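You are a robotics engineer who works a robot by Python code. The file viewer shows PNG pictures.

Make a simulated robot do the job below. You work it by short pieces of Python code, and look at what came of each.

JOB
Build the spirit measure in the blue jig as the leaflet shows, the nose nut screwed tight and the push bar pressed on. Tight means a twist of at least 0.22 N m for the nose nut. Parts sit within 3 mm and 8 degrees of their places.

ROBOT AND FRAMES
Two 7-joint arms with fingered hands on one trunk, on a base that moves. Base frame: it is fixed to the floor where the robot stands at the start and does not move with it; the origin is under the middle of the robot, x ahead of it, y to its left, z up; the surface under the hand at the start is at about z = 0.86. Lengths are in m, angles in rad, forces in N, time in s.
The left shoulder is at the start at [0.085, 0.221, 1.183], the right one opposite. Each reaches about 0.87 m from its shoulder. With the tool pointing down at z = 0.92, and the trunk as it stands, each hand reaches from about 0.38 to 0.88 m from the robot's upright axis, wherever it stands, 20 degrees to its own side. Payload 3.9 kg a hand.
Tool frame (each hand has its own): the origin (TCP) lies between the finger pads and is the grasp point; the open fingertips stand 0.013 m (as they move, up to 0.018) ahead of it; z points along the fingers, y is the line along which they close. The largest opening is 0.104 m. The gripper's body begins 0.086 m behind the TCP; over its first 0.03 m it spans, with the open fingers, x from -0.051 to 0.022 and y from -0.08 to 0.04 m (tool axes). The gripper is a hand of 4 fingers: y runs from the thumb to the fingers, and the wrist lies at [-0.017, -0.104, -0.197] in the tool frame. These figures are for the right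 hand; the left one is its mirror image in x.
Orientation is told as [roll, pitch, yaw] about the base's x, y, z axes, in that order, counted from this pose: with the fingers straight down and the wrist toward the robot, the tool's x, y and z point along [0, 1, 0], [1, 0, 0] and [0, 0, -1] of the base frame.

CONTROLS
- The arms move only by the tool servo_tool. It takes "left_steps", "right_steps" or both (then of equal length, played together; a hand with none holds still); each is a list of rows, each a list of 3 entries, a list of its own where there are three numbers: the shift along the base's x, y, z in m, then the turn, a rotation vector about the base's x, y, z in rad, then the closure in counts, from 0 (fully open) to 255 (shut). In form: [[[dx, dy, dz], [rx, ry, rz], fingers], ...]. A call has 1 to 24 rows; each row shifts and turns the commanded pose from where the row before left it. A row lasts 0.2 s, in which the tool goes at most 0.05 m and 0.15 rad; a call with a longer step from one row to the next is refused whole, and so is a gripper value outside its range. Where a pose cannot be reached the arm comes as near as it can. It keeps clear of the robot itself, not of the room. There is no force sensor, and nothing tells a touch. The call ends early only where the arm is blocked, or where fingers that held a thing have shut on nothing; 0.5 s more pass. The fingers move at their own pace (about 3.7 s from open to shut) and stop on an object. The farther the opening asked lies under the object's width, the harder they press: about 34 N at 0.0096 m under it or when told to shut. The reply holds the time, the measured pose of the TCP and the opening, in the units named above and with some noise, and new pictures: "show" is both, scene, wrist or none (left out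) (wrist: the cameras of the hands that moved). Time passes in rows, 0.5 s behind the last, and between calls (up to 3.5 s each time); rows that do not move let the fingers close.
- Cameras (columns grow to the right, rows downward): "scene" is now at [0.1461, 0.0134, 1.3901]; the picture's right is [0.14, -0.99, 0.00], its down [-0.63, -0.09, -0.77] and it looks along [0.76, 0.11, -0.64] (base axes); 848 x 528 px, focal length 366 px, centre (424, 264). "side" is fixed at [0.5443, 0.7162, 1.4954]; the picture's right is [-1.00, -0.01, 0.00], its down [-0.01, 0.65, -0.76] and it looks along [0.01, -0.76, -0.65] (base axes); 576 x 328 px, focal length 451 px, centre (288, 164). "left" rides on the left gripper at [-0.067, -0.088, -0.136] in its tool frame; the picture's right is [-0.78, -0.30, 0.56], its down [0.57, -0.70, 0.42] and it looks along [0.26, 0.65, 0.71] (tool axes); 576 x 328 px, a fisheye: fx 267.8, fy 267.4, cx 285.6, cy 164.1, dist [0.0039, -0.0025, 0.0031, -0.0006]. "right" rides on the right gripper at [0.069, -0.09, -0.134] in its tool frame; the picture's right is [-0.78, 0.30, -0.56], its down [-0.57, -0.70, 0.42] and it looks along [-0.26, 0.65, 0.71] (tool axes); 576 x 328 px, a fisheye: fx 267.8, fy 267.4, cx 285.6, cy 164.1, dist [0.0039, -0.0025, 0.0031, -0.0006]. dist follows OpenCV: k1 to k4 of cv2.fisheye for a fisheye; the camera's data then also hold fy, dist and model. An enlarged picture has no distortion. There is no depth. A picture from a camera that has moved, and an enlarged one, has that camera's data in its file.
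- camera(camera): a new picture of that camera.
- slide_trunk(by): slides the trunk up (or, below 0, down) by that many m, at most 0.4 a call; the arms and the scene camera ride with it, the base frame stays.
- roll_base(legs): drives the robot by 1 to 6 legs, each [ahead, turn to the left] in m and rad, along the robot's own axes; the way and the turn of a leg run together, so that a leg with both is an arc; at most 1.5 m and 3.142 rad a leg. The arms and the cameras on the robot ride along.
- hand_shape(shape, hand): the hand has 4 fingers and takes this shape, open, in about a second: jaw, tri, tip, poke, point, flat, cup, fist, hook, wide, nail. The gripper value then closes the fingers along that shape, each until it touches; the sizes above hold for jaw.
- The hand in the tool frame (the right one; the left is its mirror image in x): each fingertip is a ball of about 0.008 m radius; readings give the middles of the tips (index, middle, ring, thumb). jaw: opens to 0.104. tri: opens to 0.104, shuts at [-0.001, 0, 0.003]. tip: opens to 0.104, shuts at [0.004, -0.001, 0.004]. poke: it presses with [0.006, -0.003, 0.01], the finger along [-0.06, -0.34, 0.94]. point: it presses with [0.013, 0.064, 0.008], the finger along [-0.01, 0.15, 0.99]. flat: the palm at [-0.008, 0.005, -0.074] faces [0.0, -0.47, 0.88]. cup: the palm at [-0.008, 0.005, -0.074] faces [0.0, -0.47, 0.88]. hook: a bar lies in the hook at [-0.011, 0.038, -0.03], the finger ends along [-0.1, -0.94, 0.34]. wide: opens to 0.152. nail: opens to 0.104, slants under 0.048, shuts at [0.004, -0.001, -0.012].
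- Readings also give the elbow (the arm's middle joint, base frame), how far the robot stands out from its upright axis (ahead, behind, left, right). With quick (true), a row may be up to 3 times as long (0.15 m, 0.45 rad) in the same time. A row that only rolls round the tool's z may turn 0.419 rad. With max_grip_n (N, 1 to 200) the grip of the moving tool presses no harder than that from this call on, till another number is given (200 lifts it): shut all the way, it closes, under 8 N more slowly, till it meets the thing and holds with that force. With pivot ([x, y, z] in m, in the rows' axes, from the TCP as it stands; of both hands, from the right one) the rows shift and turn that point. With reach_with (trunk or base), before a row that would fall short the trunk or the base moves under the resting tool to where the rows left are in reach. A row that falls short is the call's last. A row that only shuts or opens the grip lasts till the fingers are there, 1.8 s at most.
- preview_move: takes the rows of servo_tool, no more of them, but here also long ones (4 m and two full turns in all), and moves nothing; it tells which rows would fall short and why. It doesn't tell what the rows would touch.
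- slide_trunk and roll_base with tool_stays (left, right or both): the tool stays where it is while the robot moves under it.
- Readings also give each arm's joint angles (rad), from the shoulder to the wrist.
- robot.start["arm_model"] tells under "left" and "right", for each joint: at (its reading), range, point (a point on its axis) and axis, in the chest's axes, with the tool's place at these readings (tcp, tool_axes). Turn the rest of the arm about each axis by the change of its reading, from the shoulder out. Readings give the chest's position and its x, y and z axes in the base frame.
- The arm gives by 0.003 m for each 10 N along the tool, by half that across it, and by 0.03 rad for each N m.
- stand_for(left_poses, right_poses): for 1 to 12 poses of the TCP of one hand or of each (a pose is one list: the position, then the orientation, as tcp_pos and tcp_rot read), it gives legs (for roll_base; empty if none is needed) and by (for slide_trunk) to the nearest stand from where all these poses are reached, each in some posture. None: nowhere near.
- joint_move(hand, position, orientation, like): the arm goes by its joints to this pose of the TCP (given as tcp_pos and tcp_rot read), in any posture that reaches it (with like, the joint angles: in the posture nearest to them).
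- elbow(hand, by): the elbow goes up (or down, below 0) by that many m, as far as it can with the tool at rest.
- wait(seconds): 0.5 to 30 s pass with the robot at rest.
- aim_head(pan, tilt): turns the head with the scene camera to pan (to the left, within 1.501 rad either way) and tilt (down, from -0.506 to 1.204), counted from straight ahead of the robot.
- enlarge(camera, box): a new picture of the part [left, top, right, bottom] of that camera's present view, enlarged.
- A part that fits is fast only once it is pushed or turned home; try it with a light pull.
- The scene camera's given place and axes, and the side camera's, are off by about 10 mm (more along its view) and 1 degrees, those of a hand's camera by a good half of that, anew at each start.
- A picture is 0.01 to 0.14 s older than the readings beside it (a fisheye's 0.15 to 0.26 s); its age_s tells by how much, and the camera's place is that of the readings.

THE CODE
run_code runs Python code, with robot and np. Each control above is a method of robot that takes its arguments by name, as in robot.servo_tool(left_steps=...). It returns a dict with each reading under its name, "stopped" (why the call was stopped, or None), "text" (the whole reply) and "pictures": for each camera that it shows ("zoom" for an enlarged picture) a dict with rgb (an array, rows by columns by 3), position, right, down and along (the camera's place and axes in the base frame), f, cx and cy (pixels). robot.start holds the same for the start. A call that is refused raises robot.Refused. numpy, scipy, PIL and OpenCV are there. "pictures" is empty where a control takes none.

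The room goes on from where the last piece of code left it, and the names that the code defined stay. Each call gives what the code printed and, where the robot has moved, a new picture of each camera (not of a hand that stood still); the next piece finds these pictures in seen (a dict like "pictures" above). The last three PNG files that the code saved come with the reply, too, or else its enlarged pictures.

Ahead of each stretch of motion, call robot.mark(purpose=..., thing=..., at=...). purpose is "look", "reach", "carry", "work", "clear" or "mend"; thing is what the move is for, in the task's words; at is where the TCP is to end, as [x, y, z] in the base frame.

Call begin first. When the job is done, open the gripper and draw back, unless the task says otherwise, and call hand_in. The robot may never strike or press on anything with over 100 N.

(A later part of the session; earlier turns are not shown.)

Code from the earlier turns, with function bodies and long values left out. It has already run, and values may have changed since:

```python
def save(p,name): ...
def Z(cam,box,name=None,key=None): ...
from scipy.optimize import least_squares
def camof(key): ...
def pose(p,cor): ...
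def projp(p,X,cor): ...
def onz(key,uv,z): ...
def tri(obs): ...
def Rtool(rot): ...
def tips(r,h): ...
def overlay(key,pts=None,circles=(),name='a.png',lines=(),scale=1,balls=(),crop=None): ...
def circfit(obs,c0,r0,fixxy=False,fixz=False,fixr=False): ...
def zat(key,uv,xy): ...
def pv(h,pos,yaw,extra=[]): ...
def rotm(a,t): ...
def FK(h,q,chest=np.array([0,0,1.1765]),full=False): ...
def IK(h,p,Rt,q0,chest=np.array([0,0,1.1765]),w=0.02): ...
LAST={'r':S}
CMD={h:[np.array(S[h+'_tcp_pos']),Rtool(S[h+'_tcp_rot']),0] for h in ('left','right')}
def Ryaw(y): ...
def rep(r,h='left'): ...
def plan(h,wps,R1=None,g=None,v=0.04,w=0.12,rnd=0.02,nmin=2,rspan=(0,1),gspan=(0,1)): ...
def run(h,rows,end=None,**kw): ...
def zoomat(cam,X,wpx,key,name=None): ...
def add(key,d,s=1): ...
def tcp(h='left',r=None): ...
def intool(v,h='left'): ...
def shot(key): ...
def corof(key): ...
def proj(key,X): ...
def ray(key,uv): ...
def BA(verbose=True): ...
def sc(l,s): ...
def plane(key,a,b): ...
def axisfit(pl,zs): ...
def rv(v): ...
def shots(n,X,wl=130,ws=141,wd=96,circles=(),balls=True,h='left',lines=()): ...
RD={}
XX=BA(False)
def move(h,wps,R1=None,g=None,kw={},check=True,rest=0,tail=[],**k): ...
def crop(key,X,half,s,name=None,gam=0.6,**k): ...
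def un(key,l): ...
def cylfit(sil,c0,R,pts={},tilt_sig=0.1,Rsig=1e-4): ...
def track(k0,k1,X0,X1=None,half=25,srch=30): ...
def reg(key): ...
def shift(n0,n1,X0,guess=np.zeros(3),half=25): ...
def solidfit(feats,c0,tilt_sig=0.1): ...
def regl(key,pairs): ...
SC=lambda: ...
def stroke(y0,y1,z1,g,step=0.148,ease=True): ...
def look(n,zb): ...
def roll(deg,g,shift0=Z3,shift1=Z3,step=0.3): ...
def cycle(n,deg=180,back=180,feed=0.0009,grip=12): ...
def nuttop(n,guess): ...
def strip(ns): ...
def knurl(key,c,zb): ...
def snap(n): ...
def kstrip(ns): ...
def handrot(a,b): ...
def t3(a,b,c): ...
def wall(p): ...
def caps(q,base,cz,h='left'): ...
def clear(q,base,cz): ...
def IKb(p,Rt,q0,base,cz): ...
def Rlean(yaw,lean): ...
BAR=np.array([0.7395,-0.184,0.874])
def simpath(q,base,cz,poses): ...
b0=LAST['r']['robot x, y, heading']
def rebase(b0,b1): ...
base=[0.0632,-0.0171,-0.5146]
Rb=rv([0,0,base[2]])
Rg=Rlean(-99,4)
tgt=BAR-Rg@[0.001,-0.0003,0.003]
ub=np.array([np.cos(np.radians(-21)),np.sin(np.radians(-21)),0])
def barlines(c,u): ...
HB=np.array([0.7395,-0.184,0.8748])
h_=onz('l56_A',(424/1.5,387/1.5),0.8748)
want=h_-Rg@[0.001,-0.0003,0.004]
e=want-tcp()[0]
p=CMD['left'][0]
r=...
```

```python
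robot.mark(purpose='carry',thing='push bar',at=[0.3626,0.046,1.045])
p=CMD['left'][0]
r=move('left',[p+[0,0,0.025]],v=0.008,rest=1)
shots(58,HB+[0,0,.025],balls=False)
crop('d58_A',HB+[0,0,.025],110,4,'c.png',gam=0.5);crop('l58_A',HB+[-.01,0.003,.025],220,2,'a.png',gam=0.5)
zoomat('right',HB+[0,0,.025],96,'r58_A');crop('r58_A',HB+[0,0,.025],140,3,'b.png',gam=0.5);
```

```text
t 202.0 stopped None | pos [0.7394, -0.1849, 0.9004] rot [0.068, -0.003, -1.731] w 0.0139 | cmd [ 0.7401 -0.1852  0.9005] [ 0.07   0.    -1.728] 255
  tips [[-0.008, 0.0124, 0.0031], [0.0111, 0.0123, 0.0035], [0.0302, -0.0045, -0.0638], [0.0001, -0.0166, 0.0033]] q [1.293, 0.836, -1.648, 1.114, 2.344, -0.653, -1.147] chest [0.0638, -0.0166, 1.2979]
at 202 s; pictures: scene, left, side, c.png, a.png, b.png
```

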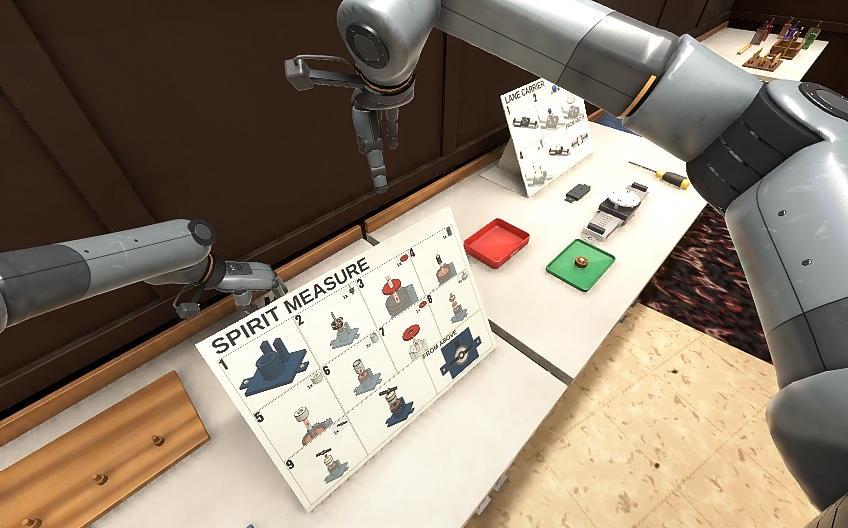

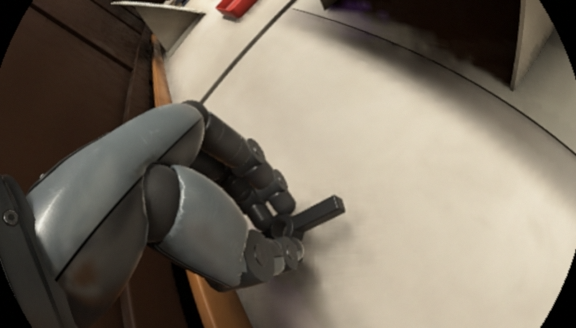

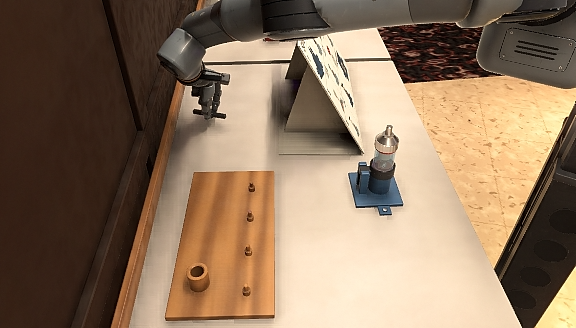

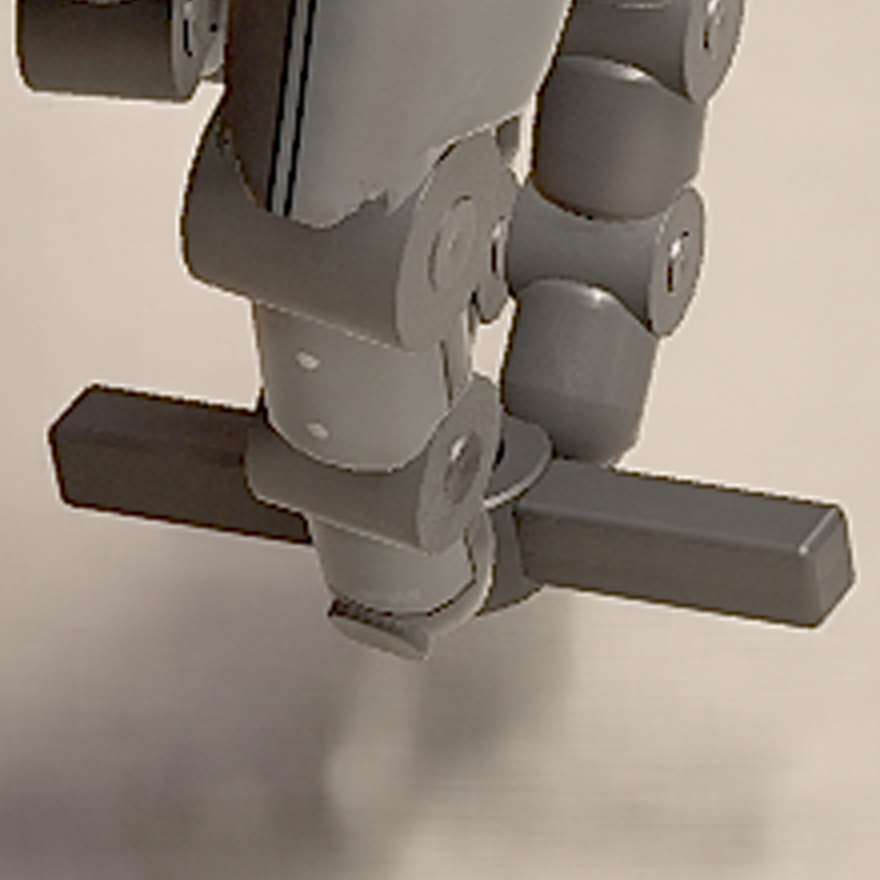

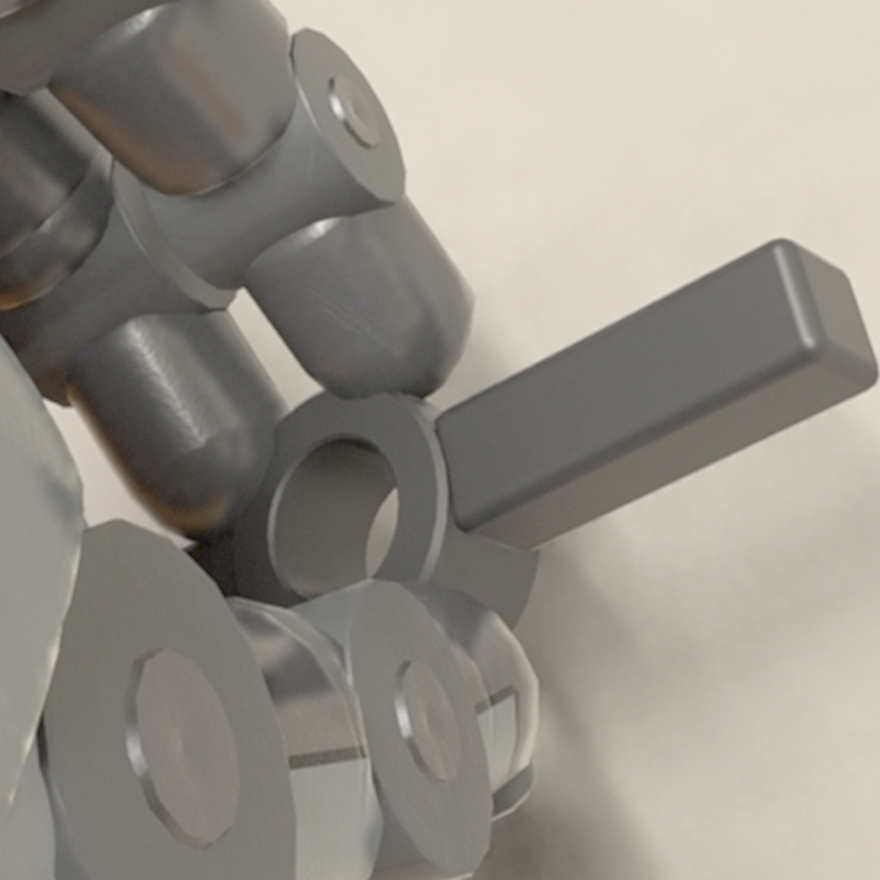

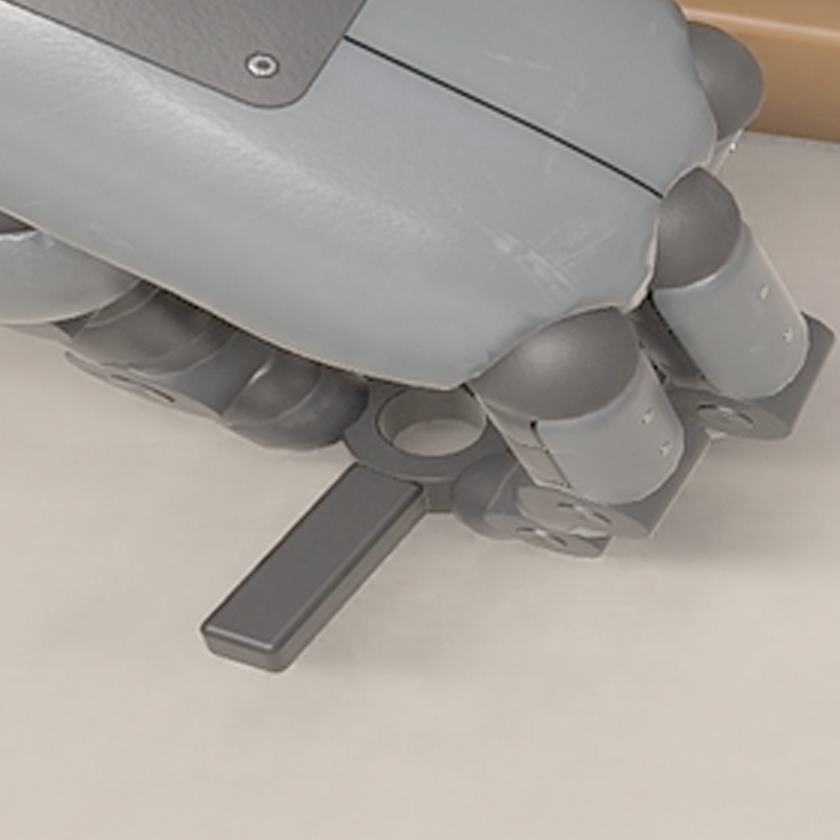

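```python
p=CMD['left'][0]
r=move('left',[[p[0],p[1],0.95],[0.72,-0.10,0.985],[0.66,0.03,1.06]],rnd=0.03,v=0.028)
def basenow(r):
    a=np.array(r['chest axes'])[0];return [r['chest position'][0],r['chest position'][1],float(np.arctan2(a[1],a[0]))]
assert r['left_grip_width']>0.010
r=robot.roll_base(legs=[[-0.065,0.5236]]);b1=basenow(r);print(b1,r['robot x, y, heading'],r['stopped'])
rebase(base,b1);base=b1;rep(r)
assert r['left_grip_width']>0.010
PIN=np.array([0.3628,0.0461,1.0238]);Rj=Rlean(-168.7,4);tgt=PIN-Rj@[0.001,-0.0012,0.008]
r=move('left',[[0.41,0.12,1.068],[tgt[0]+0.0005,tgt[1],1.068],[tgt[0]+0.0005,tgt[1],1.046]],Rj,rnd=0.03,v=0.03,rspan=(0,0.85),rest=2)
shots(59,PIN+[0,0,.01],wl=150,ws=170,balls=False);print(reg('s59_A'))
crop('d59_A',PIN+[0,0,.005],120,4,'c.png',gam=0.5);
```

```text
t 205.2 stopped None | pos [0.6584, 0.0289, 1.0597] rot [0.068, -0.003, -1.731] w 0.0122 | cmd [0.66 0.03 1.06] [ 0.07   0.    -1.728] 255
  tips [[-0.0081, 0.013, 0.0037], [0.0111, 0.0123, 0.0035], [0.0302, -0.0045, -0.0638], [0.0001, -0.0166, 0.0033]] q [1.541, 1.791, -1.754, 1.988, 2.33, -0.794, -1.115] chest [0.0626, -0.0168, 1.2973]
[0.0024, 0.0013, 0.00329998802107827] [0.0021, 0.0034, 0.002] None
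t 207.6 stopped None | pos [0.4962, 0.3352, 1.0593] rot [0.068, -0.005, -1.211] w 0.0129 | cmd [0.4976 0.3377 1.06  ] [ 0.07  0.   -1.21] 255
  tips [[-0.0081, 0.013, 0.0037], [0.0114, 0.0106, 0.0041], [0.0302, -0.0045, -0.0638], [-0.0006, -0.0183, 0.0036]] q [1.541, 1.791, -1.752, 1.99, 2.33, -0.796, -1.115] chest [0.0024, 0.0013, 1.2973]
t 212.6 stopped None | pos [0.3596, 0.0459, 1.0465] rot [0.07, -0.005, -2.944] w 0.0131 | cmd [0.3618 0.0474 1.046 ] [ 0.07   0.    -2.944] 255
  tips [[-0.0081, 0.013, 0.0037], [0.0112, 0.0121, 0.0043], [0.0302, -0.0045, -0.0638], [0.0001, -0.0172, 0.0036]] q [1.623, 0.972, -1.576, 2.093, 2.351, -1.26, -1.77] chest [0.0023, 0.0012, 1.2978]
(array([ 0.7, -2.1]), 0.67)
at 213 s; pictures: scene, right, left, side, a.png, b.png, c.png
```

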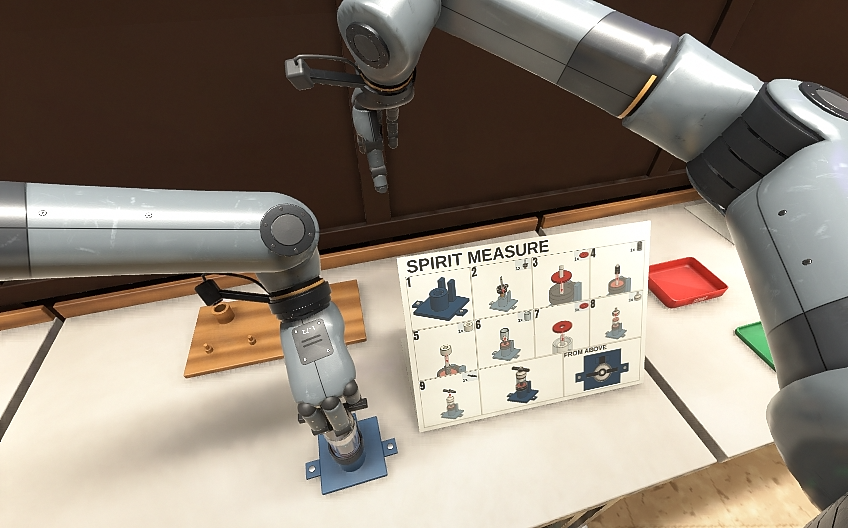

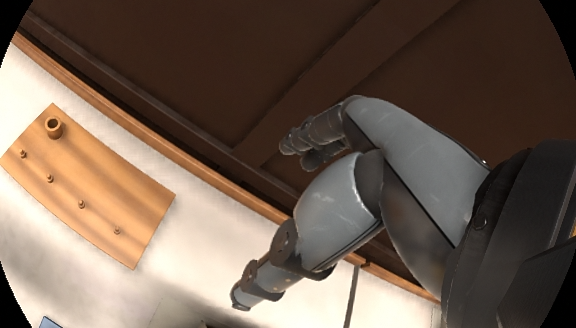

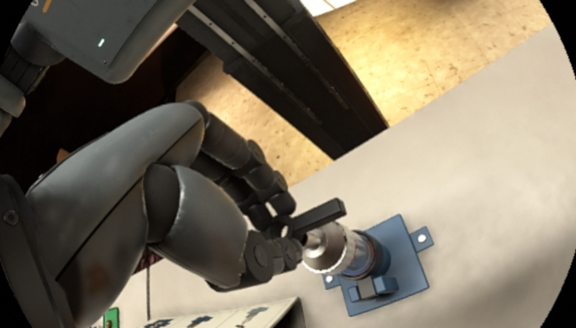

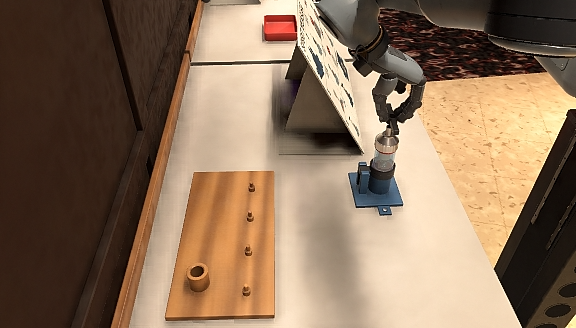

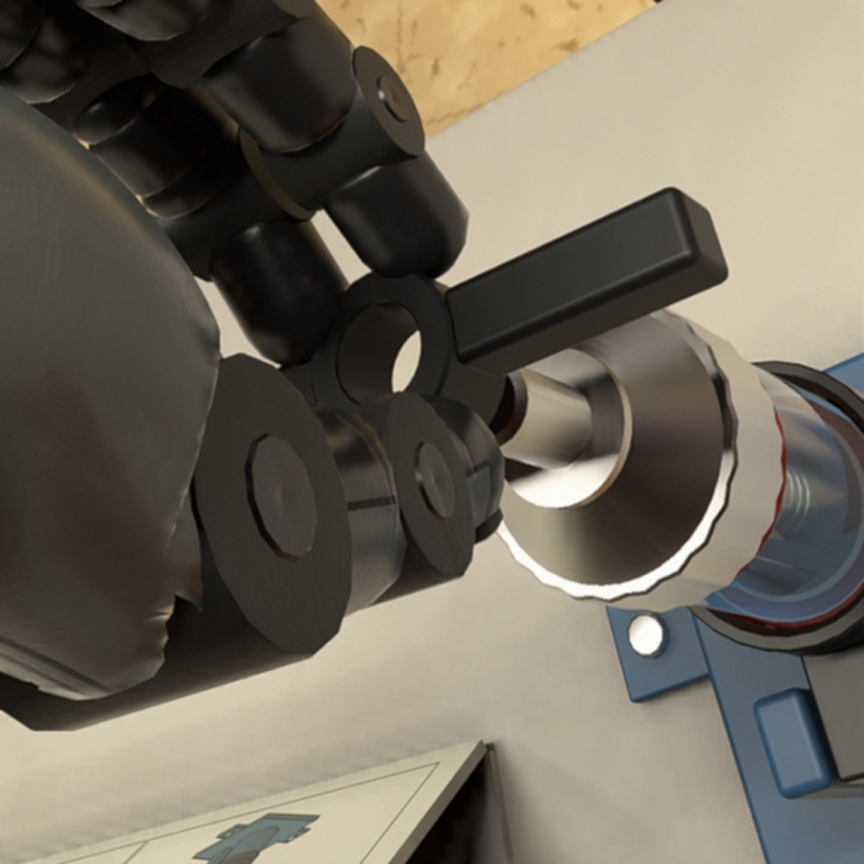

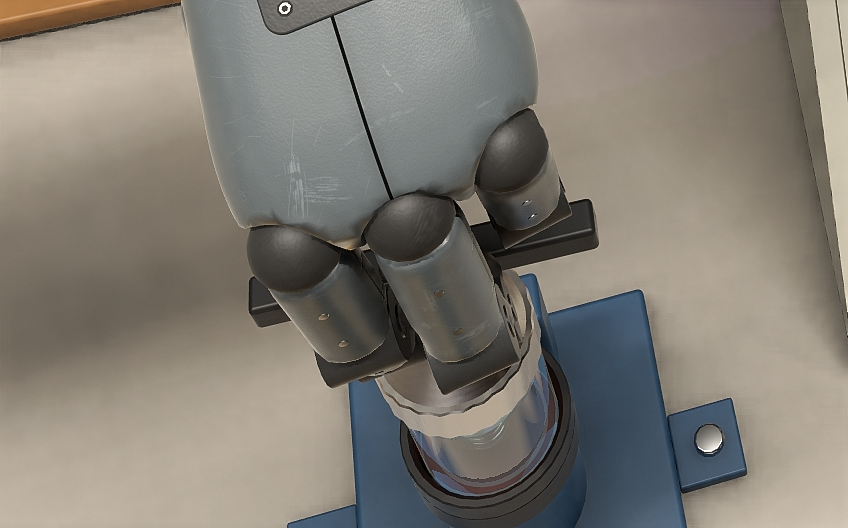

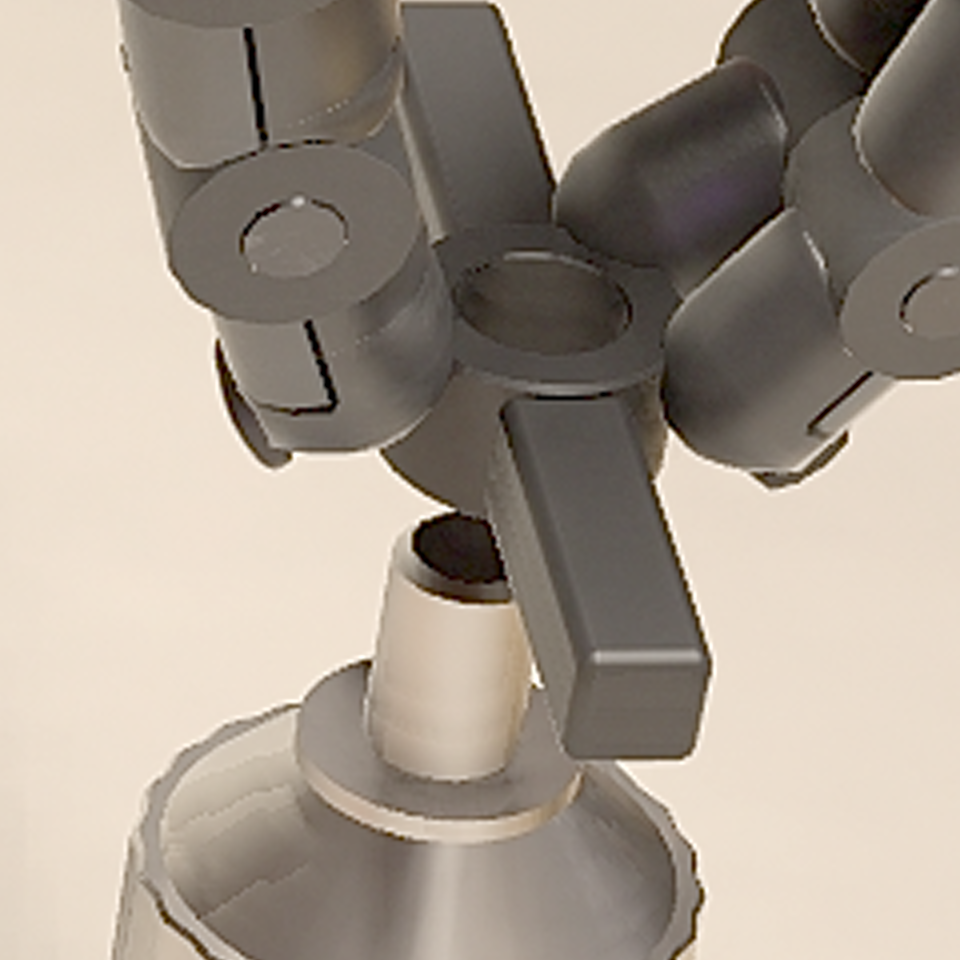

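```python
zoomat('scene',PIN+[0,-0.002,-0.005],141,'s59_B');print(reg('s59_B'))
zoomat('side',PIN+[0,0,0.012],96,'d59_B')
crop('s59_B',PIN+[0,0,.012],230,2,'b.png',gam=0.5);crop('l59_A',PIN+[0,0.008,.004],200,2.5,'a.png',gam=0.5)
crop('d55_J',PIN,60,6,'c.png');
```

```text
(array([0.1, 1. ]), 0.95)
at 213 s; pictures: b.png, a.png, c.png
```

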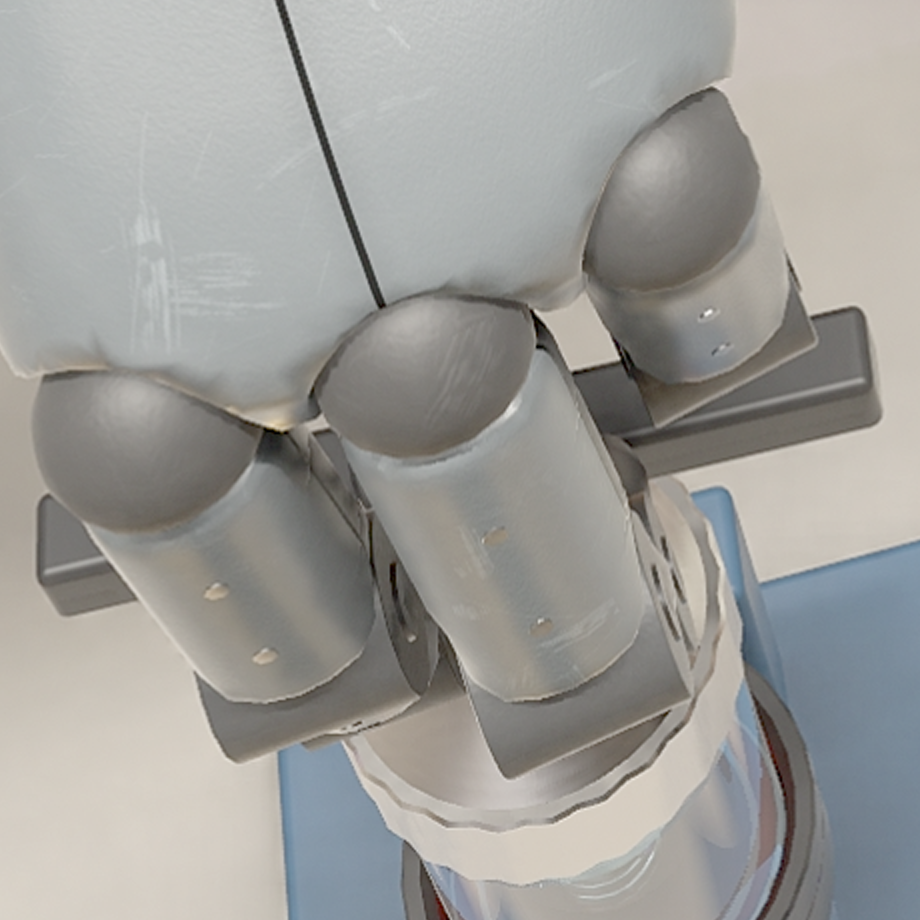

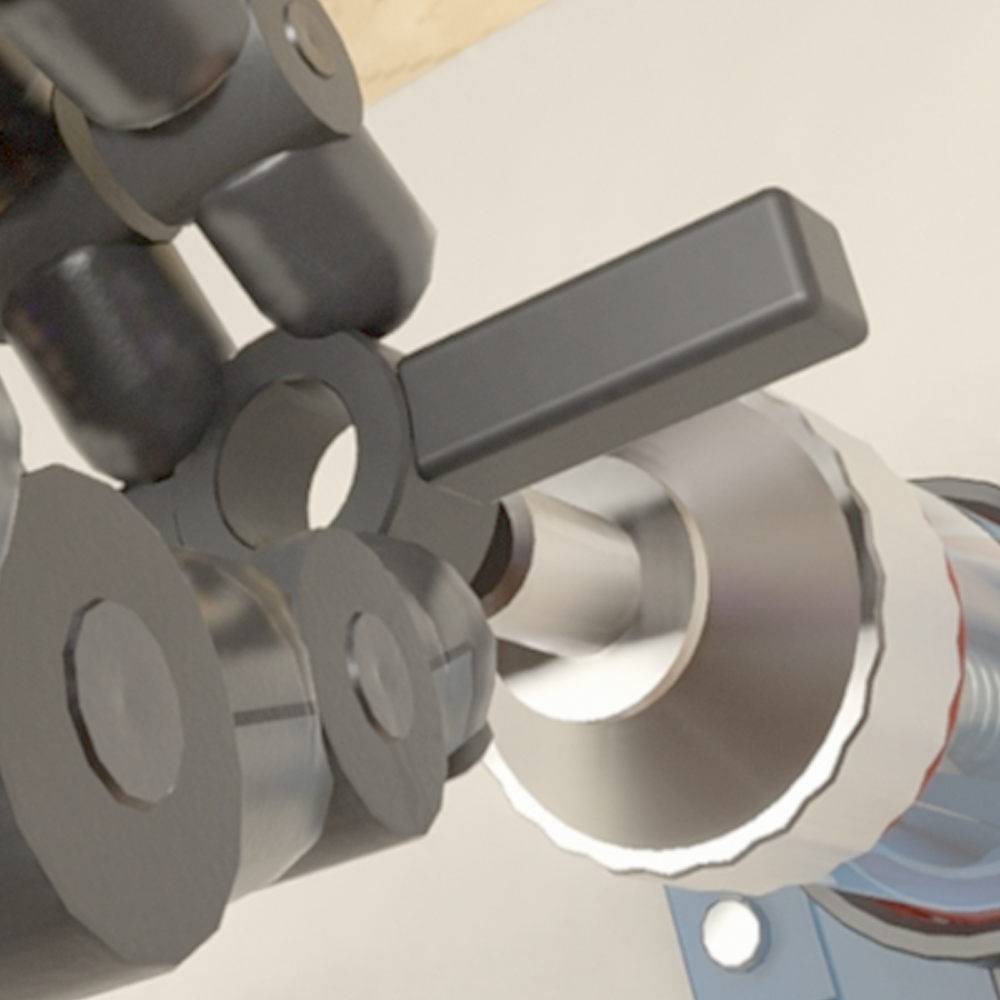

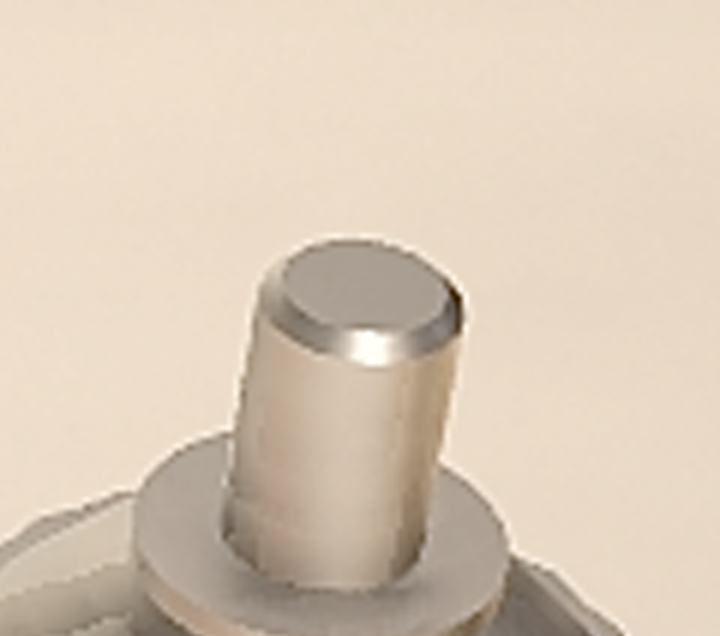

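```python
o={'s55_J':un('s55_J',[(376,245)])[0],'d55_J':un('d55_J',[(364,283)])[0]};PIN=tri(o);print('pin',PIN,{k:(proj(k,PIN)-u).round(1) for k,u in o.items()})
s,d,l='s59_B','d59_A','l59_A'
def barfit(pts,c0):
    def model(x,m):
        Rb=rv([x[3],x[4],0])@rv([0,0,x[5]]);return x[:3]+Rb@np.array([m[0]*x[6],m[1]*x[7],{0:0,1:x[8],2:x[9]}[m[2]]])
    def res(x):
        r=[]
        for k,m,uv in pts:
            t,dd=ray(k,uv);r+=list(np.cross(model(x,m)-t,dd)/0.00025)
        return np.r_[r,(x[6:]-[.0042,.0417,-.0018,-.011])/0.0005]
    o=least_squares(res,[*c0,0,0,0.06,.0042,.0417,-.0018,-.011],x_scale=0.01)
    print('resid mm',(np.linalg.norm(o.fun[:-4].reshape(-1,3),axis=1)*.25).round(1));return o.x
U=lambda k,u:un(k,[u])[0]
pts=[(s,(1,1,1),U(s,(44,497))),(s,(-1,1,1),U(s,(39,578))),(s,(-1,1,2),U(s,(62,614))),(s,(1,-1,1),U(s,(860,308))),(s,(-1,-1,1),U(s,(871,379))),(s,(-1,-1,2),U(s,(880,421))),
(d,(1,1,1),U(d,(587,657))),(d,(-1,1,1),U(d,(707,655))),(d,(1,1,2),U(d,(568,755))),(d,(-1,1,2),U(d,(693,756))),(d,(-1,-1,1),U(d,(497,5))),(d,(0,0,0),U(d,(544,304)))]
x=barfit(pts,PIN+[0,0,.02]);print(x)
shc=circfit({l:un(l,[(695,590),(590,723),(660,485),(660,685),(520,703)])},PIN-[0,0,.0185],.011,fixz=True);print(shc)
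print(regl(l,[(PIN-[0,0,.0185],proj(l,shc[:3])),(XX['bolt2'],U(l,(731,933)))]))
x2=barfit(pts+[(l,(-1,1,1),U(l,(775,190))),(l,(1,1,1),U(l,(810,303))),(l,(1,1,2),U(l,(865,338))),(l,(0,0,0),U(l,(287,467)))],PIN+[0,0,.02]);print(x2)
a=rv([x2[3],x2[4],0])@[0,0,1];print('hub bottom',x2[:3]-a*.014)
cc=[(x2[:3],.0062),(x2[:3]-a*.014,.0062),(x2[:3]-a*.014,.011),(PIN,.0048),(PIN-[0,0,.0185],.011)]
crop(l,PIN+[0,0.008,.004],200,2.5,'a.png',gam=0.5,circles=cc);crop('d59_B',PIN+[0,0,.005],120,4,'c.png',gam=0.5,circles=cc);
```

```text
pin [0.3629 0.0461 1.0233] {'s55_J': array([-0.7,  1.9]), 'd55_J': array([-1. , -0.6])}
resid mm [0.6 0.5 0.6 0.3 0.8 0.4 0.2 0.3 0.2 0.7 1.  0.7]
[ 0.3609  0.0453  1.0452 -0.0186  0.0035  0.0231  0.0043  0.0425 -0.0014 -0.0104]
[0.3629 0.0471 1.0048 0.0111]
(array([-0.0007, -0.    , -0.0001, -0.002 , -0.0003,  0.0002]), array([-0.3, -0.2,  0.2,  0.4]))
resid mm [0.6 0.5 0.5 0.3 0.8 0.4 0.4 0.4 0.2 0.7 1.  0.7 0.4 0.3 0.2 0.4]
[ 0.361   0.0454  1.045  -0.0206  0.0126  0.0214  0.0043  0.0426 -0.0013 -0.0102]
hub bottom [0.3608 0.0451 1.031 ]
at 213 s; pictures: a.png, c.png
```

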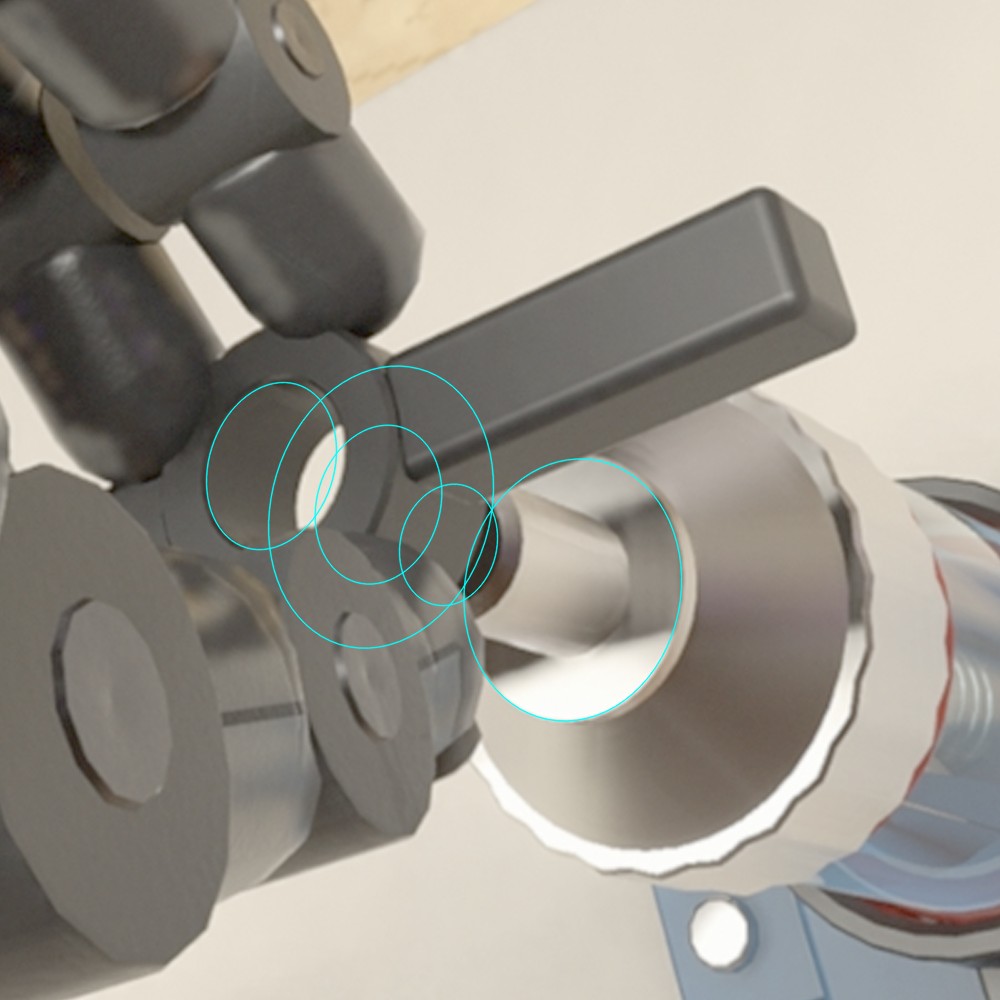

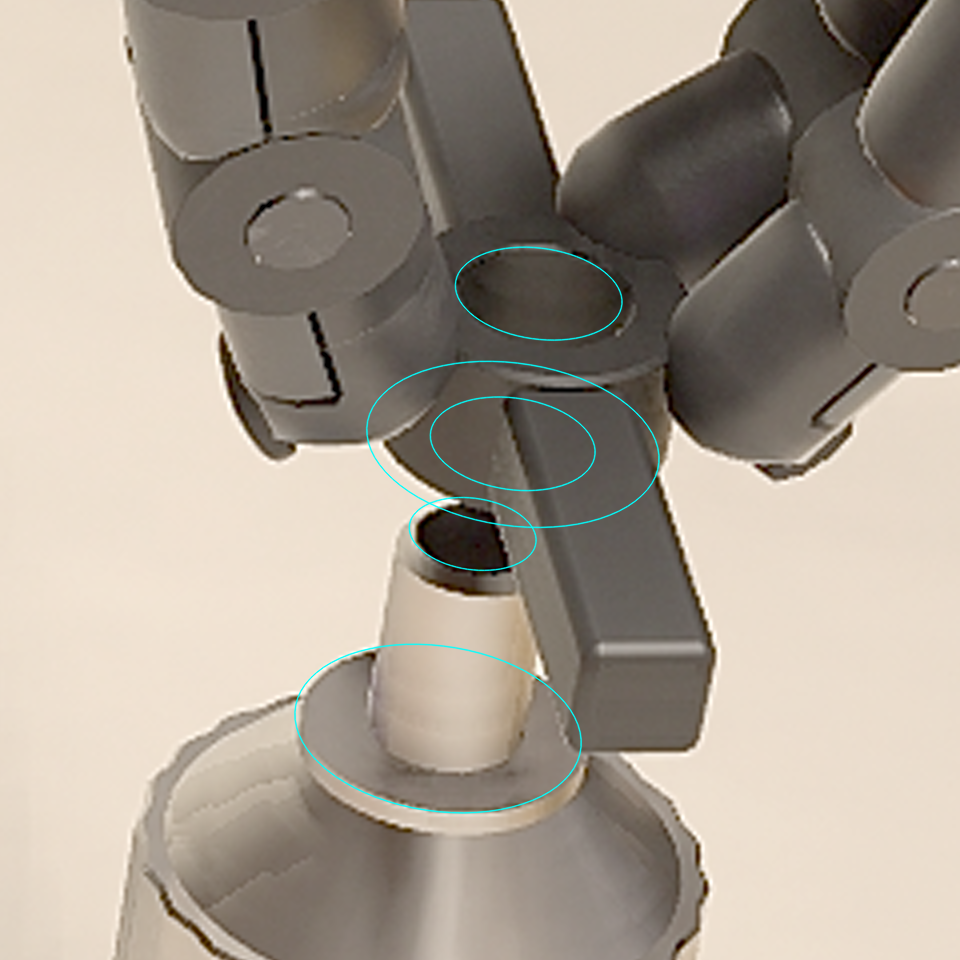

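```python
p=CMD['left'][0]
r=move('left',[p+[0.0021,0.0006,-0.0078]],rv([0.019,-0.008,0.036])@CMD['left'][1],v=0.003,rest=2)
def barshots(n,z):
    X=np.array([PIN[0],PIN[1],z]);RD[n]=LAST['r']
    zoomat('scene',PIN+[0,-0.002,-0.01],141,f's{n}_A');print(reg(f's{n}_A'));zoomat('side',X,96,f'd{n}_A');zoomat('left',X,150,f'l{n}_A')
    u=rv([0,0,0.058])@[0,1,0];cc=[(X,.0062),(PIN-[0,0,.0185],.011)];L=barlines(X+[0,0,.0006],u)
    crop(f's{n}_A',X,230,2,'b.png',gam=0.5,lines=L);crop(f'l{n}_A',X+[0,0.008,-.008],200,2.2,'a.png',gam=0.5,circles=cc);crop(f'd{n}_A',X-[0,0,.008],120,4,'c.png',gam=0.5,circles=cc,lines=L)
barshots(60,1.0372)
```

```text
t 214.0 stopped None | pos [0.3614, 0.0466, 1.0394] rot [0.049, 0.009, -2.912] w 0.0133 | cmd [0.3639 0.048  1.0382] [ 0.053  0.012 -2.908] 255
  tips [[-0.0081, 0.013, 0.0037], [0.0108, 0.0113, 0.0026], [0.0302, -0.0045, -0.0638], [0.0001, -0.0172, 0.0036]] q [1.621, 0.958, -1.592, 2.086, 2.33, -1.243, -1.731] chest [0.0023, 0.0013, 1.2978]
(array([0.1, 1.2]), 0.95)
at 214 s; pictures: scene, left, side, b.png, a.png, c.png
```

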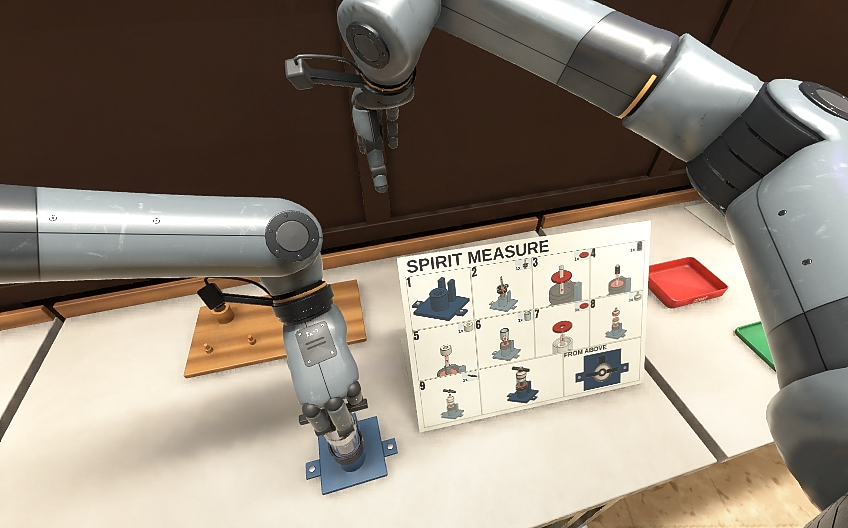

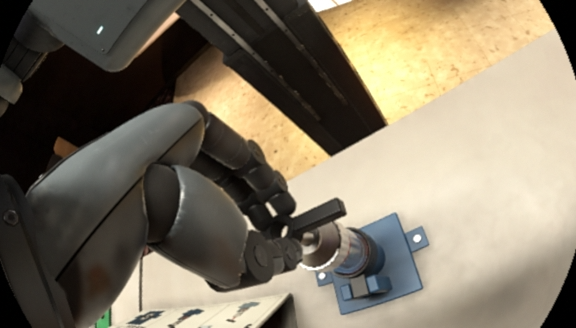

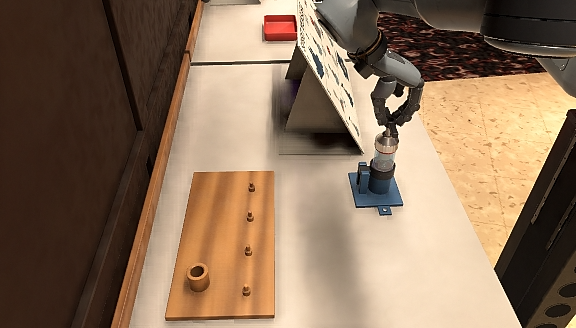

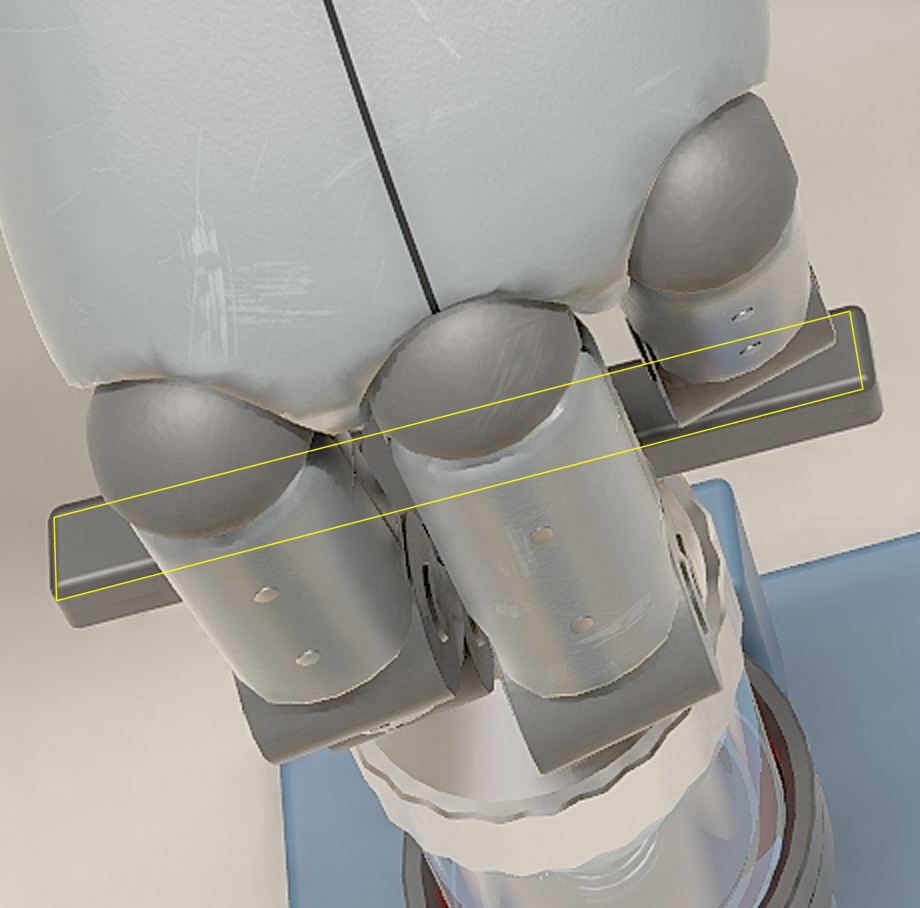

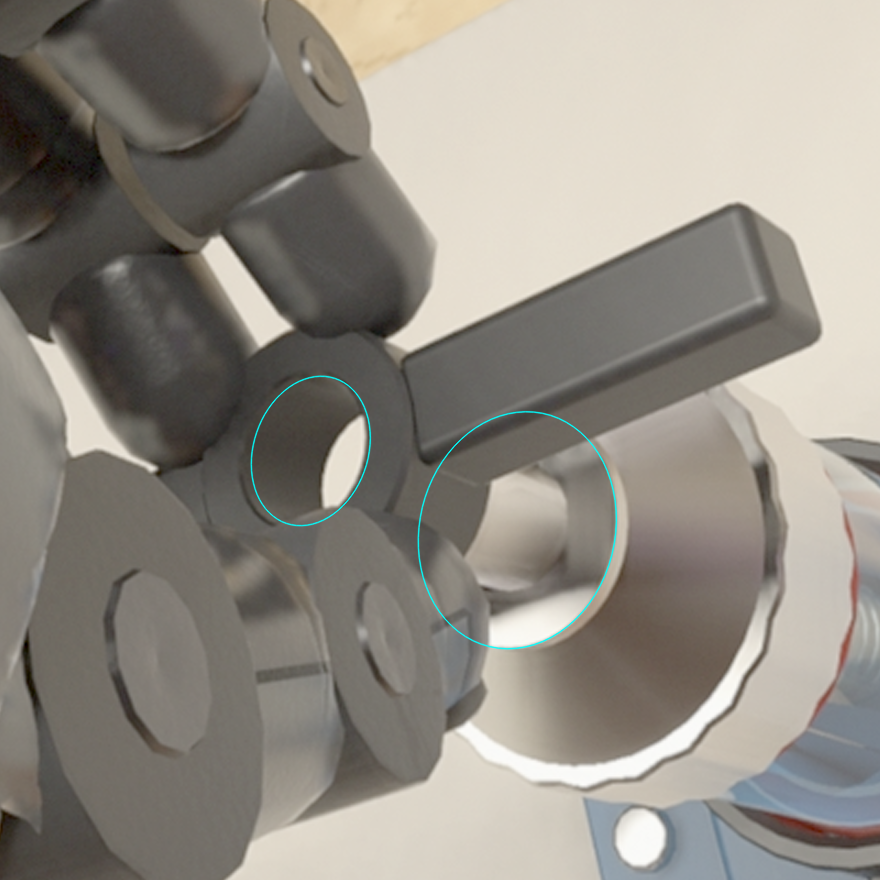

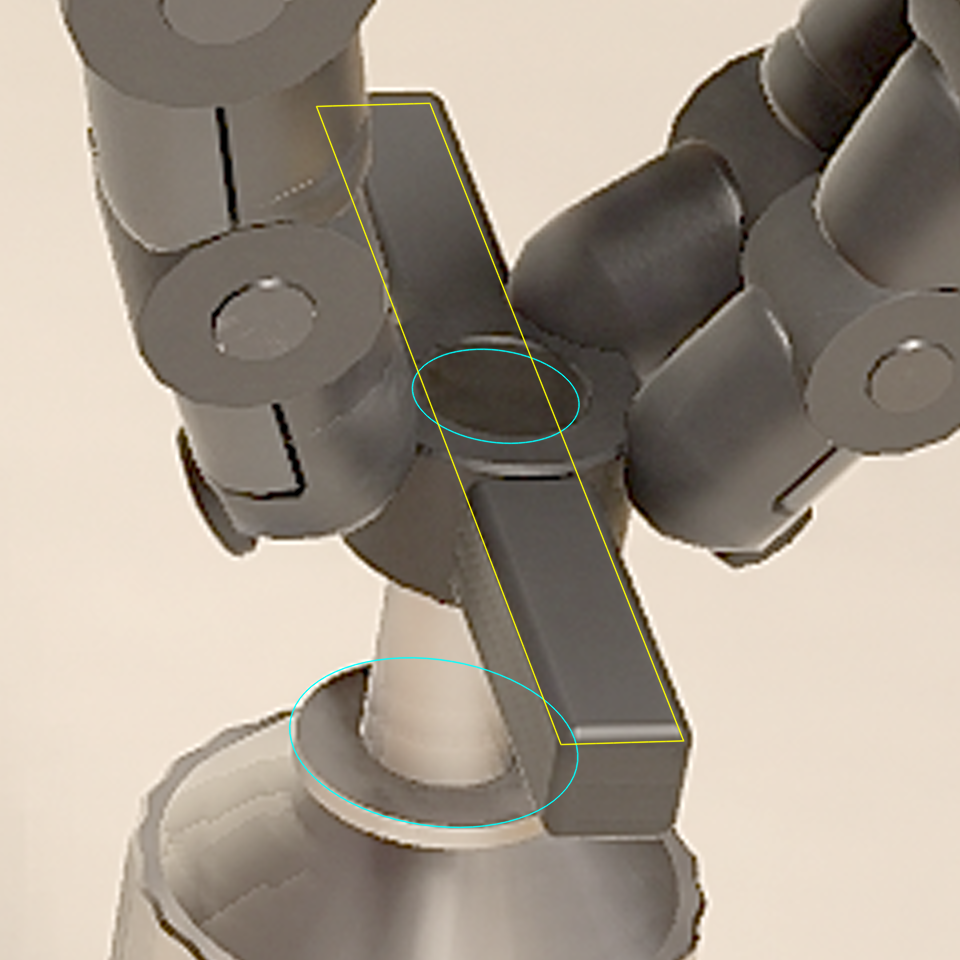

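```python
robot.mark(purpose='work',thing='push bar',at=[0.364,0.048,1.017])
p=CMD['left'][0]
r=move('left',[p+[0.0001,0.0003,-0.010]],v=0.0025,rest=1)
barshots(61,1.028)
```

```text
t 215.5 stopped None | pos [0.3614, 0.047, 1.03] rot [0.049, 0.004, -2.914] w 0.0118 | cmd [0.364  0.0483 1.0282] [ 0.053  0.012 -2.908] 255
  tips [[-0.0081, 0.013, 0.0037], [0.0114, 0.0103, 0.0031], [0.0302, -0.0045, -0.0638], [-0.0012, -0.0181, 0.0026]] q [1.602, 0.946, -1.6, 2.077, 2.309, -1.232, -1.737] chest [0.0023, 0.0013, 1.2978]
(array([-0.1,  1.2]), 0.95)
at 216 s; pictures: scene, left, side, b.png, a.png, c.png
```

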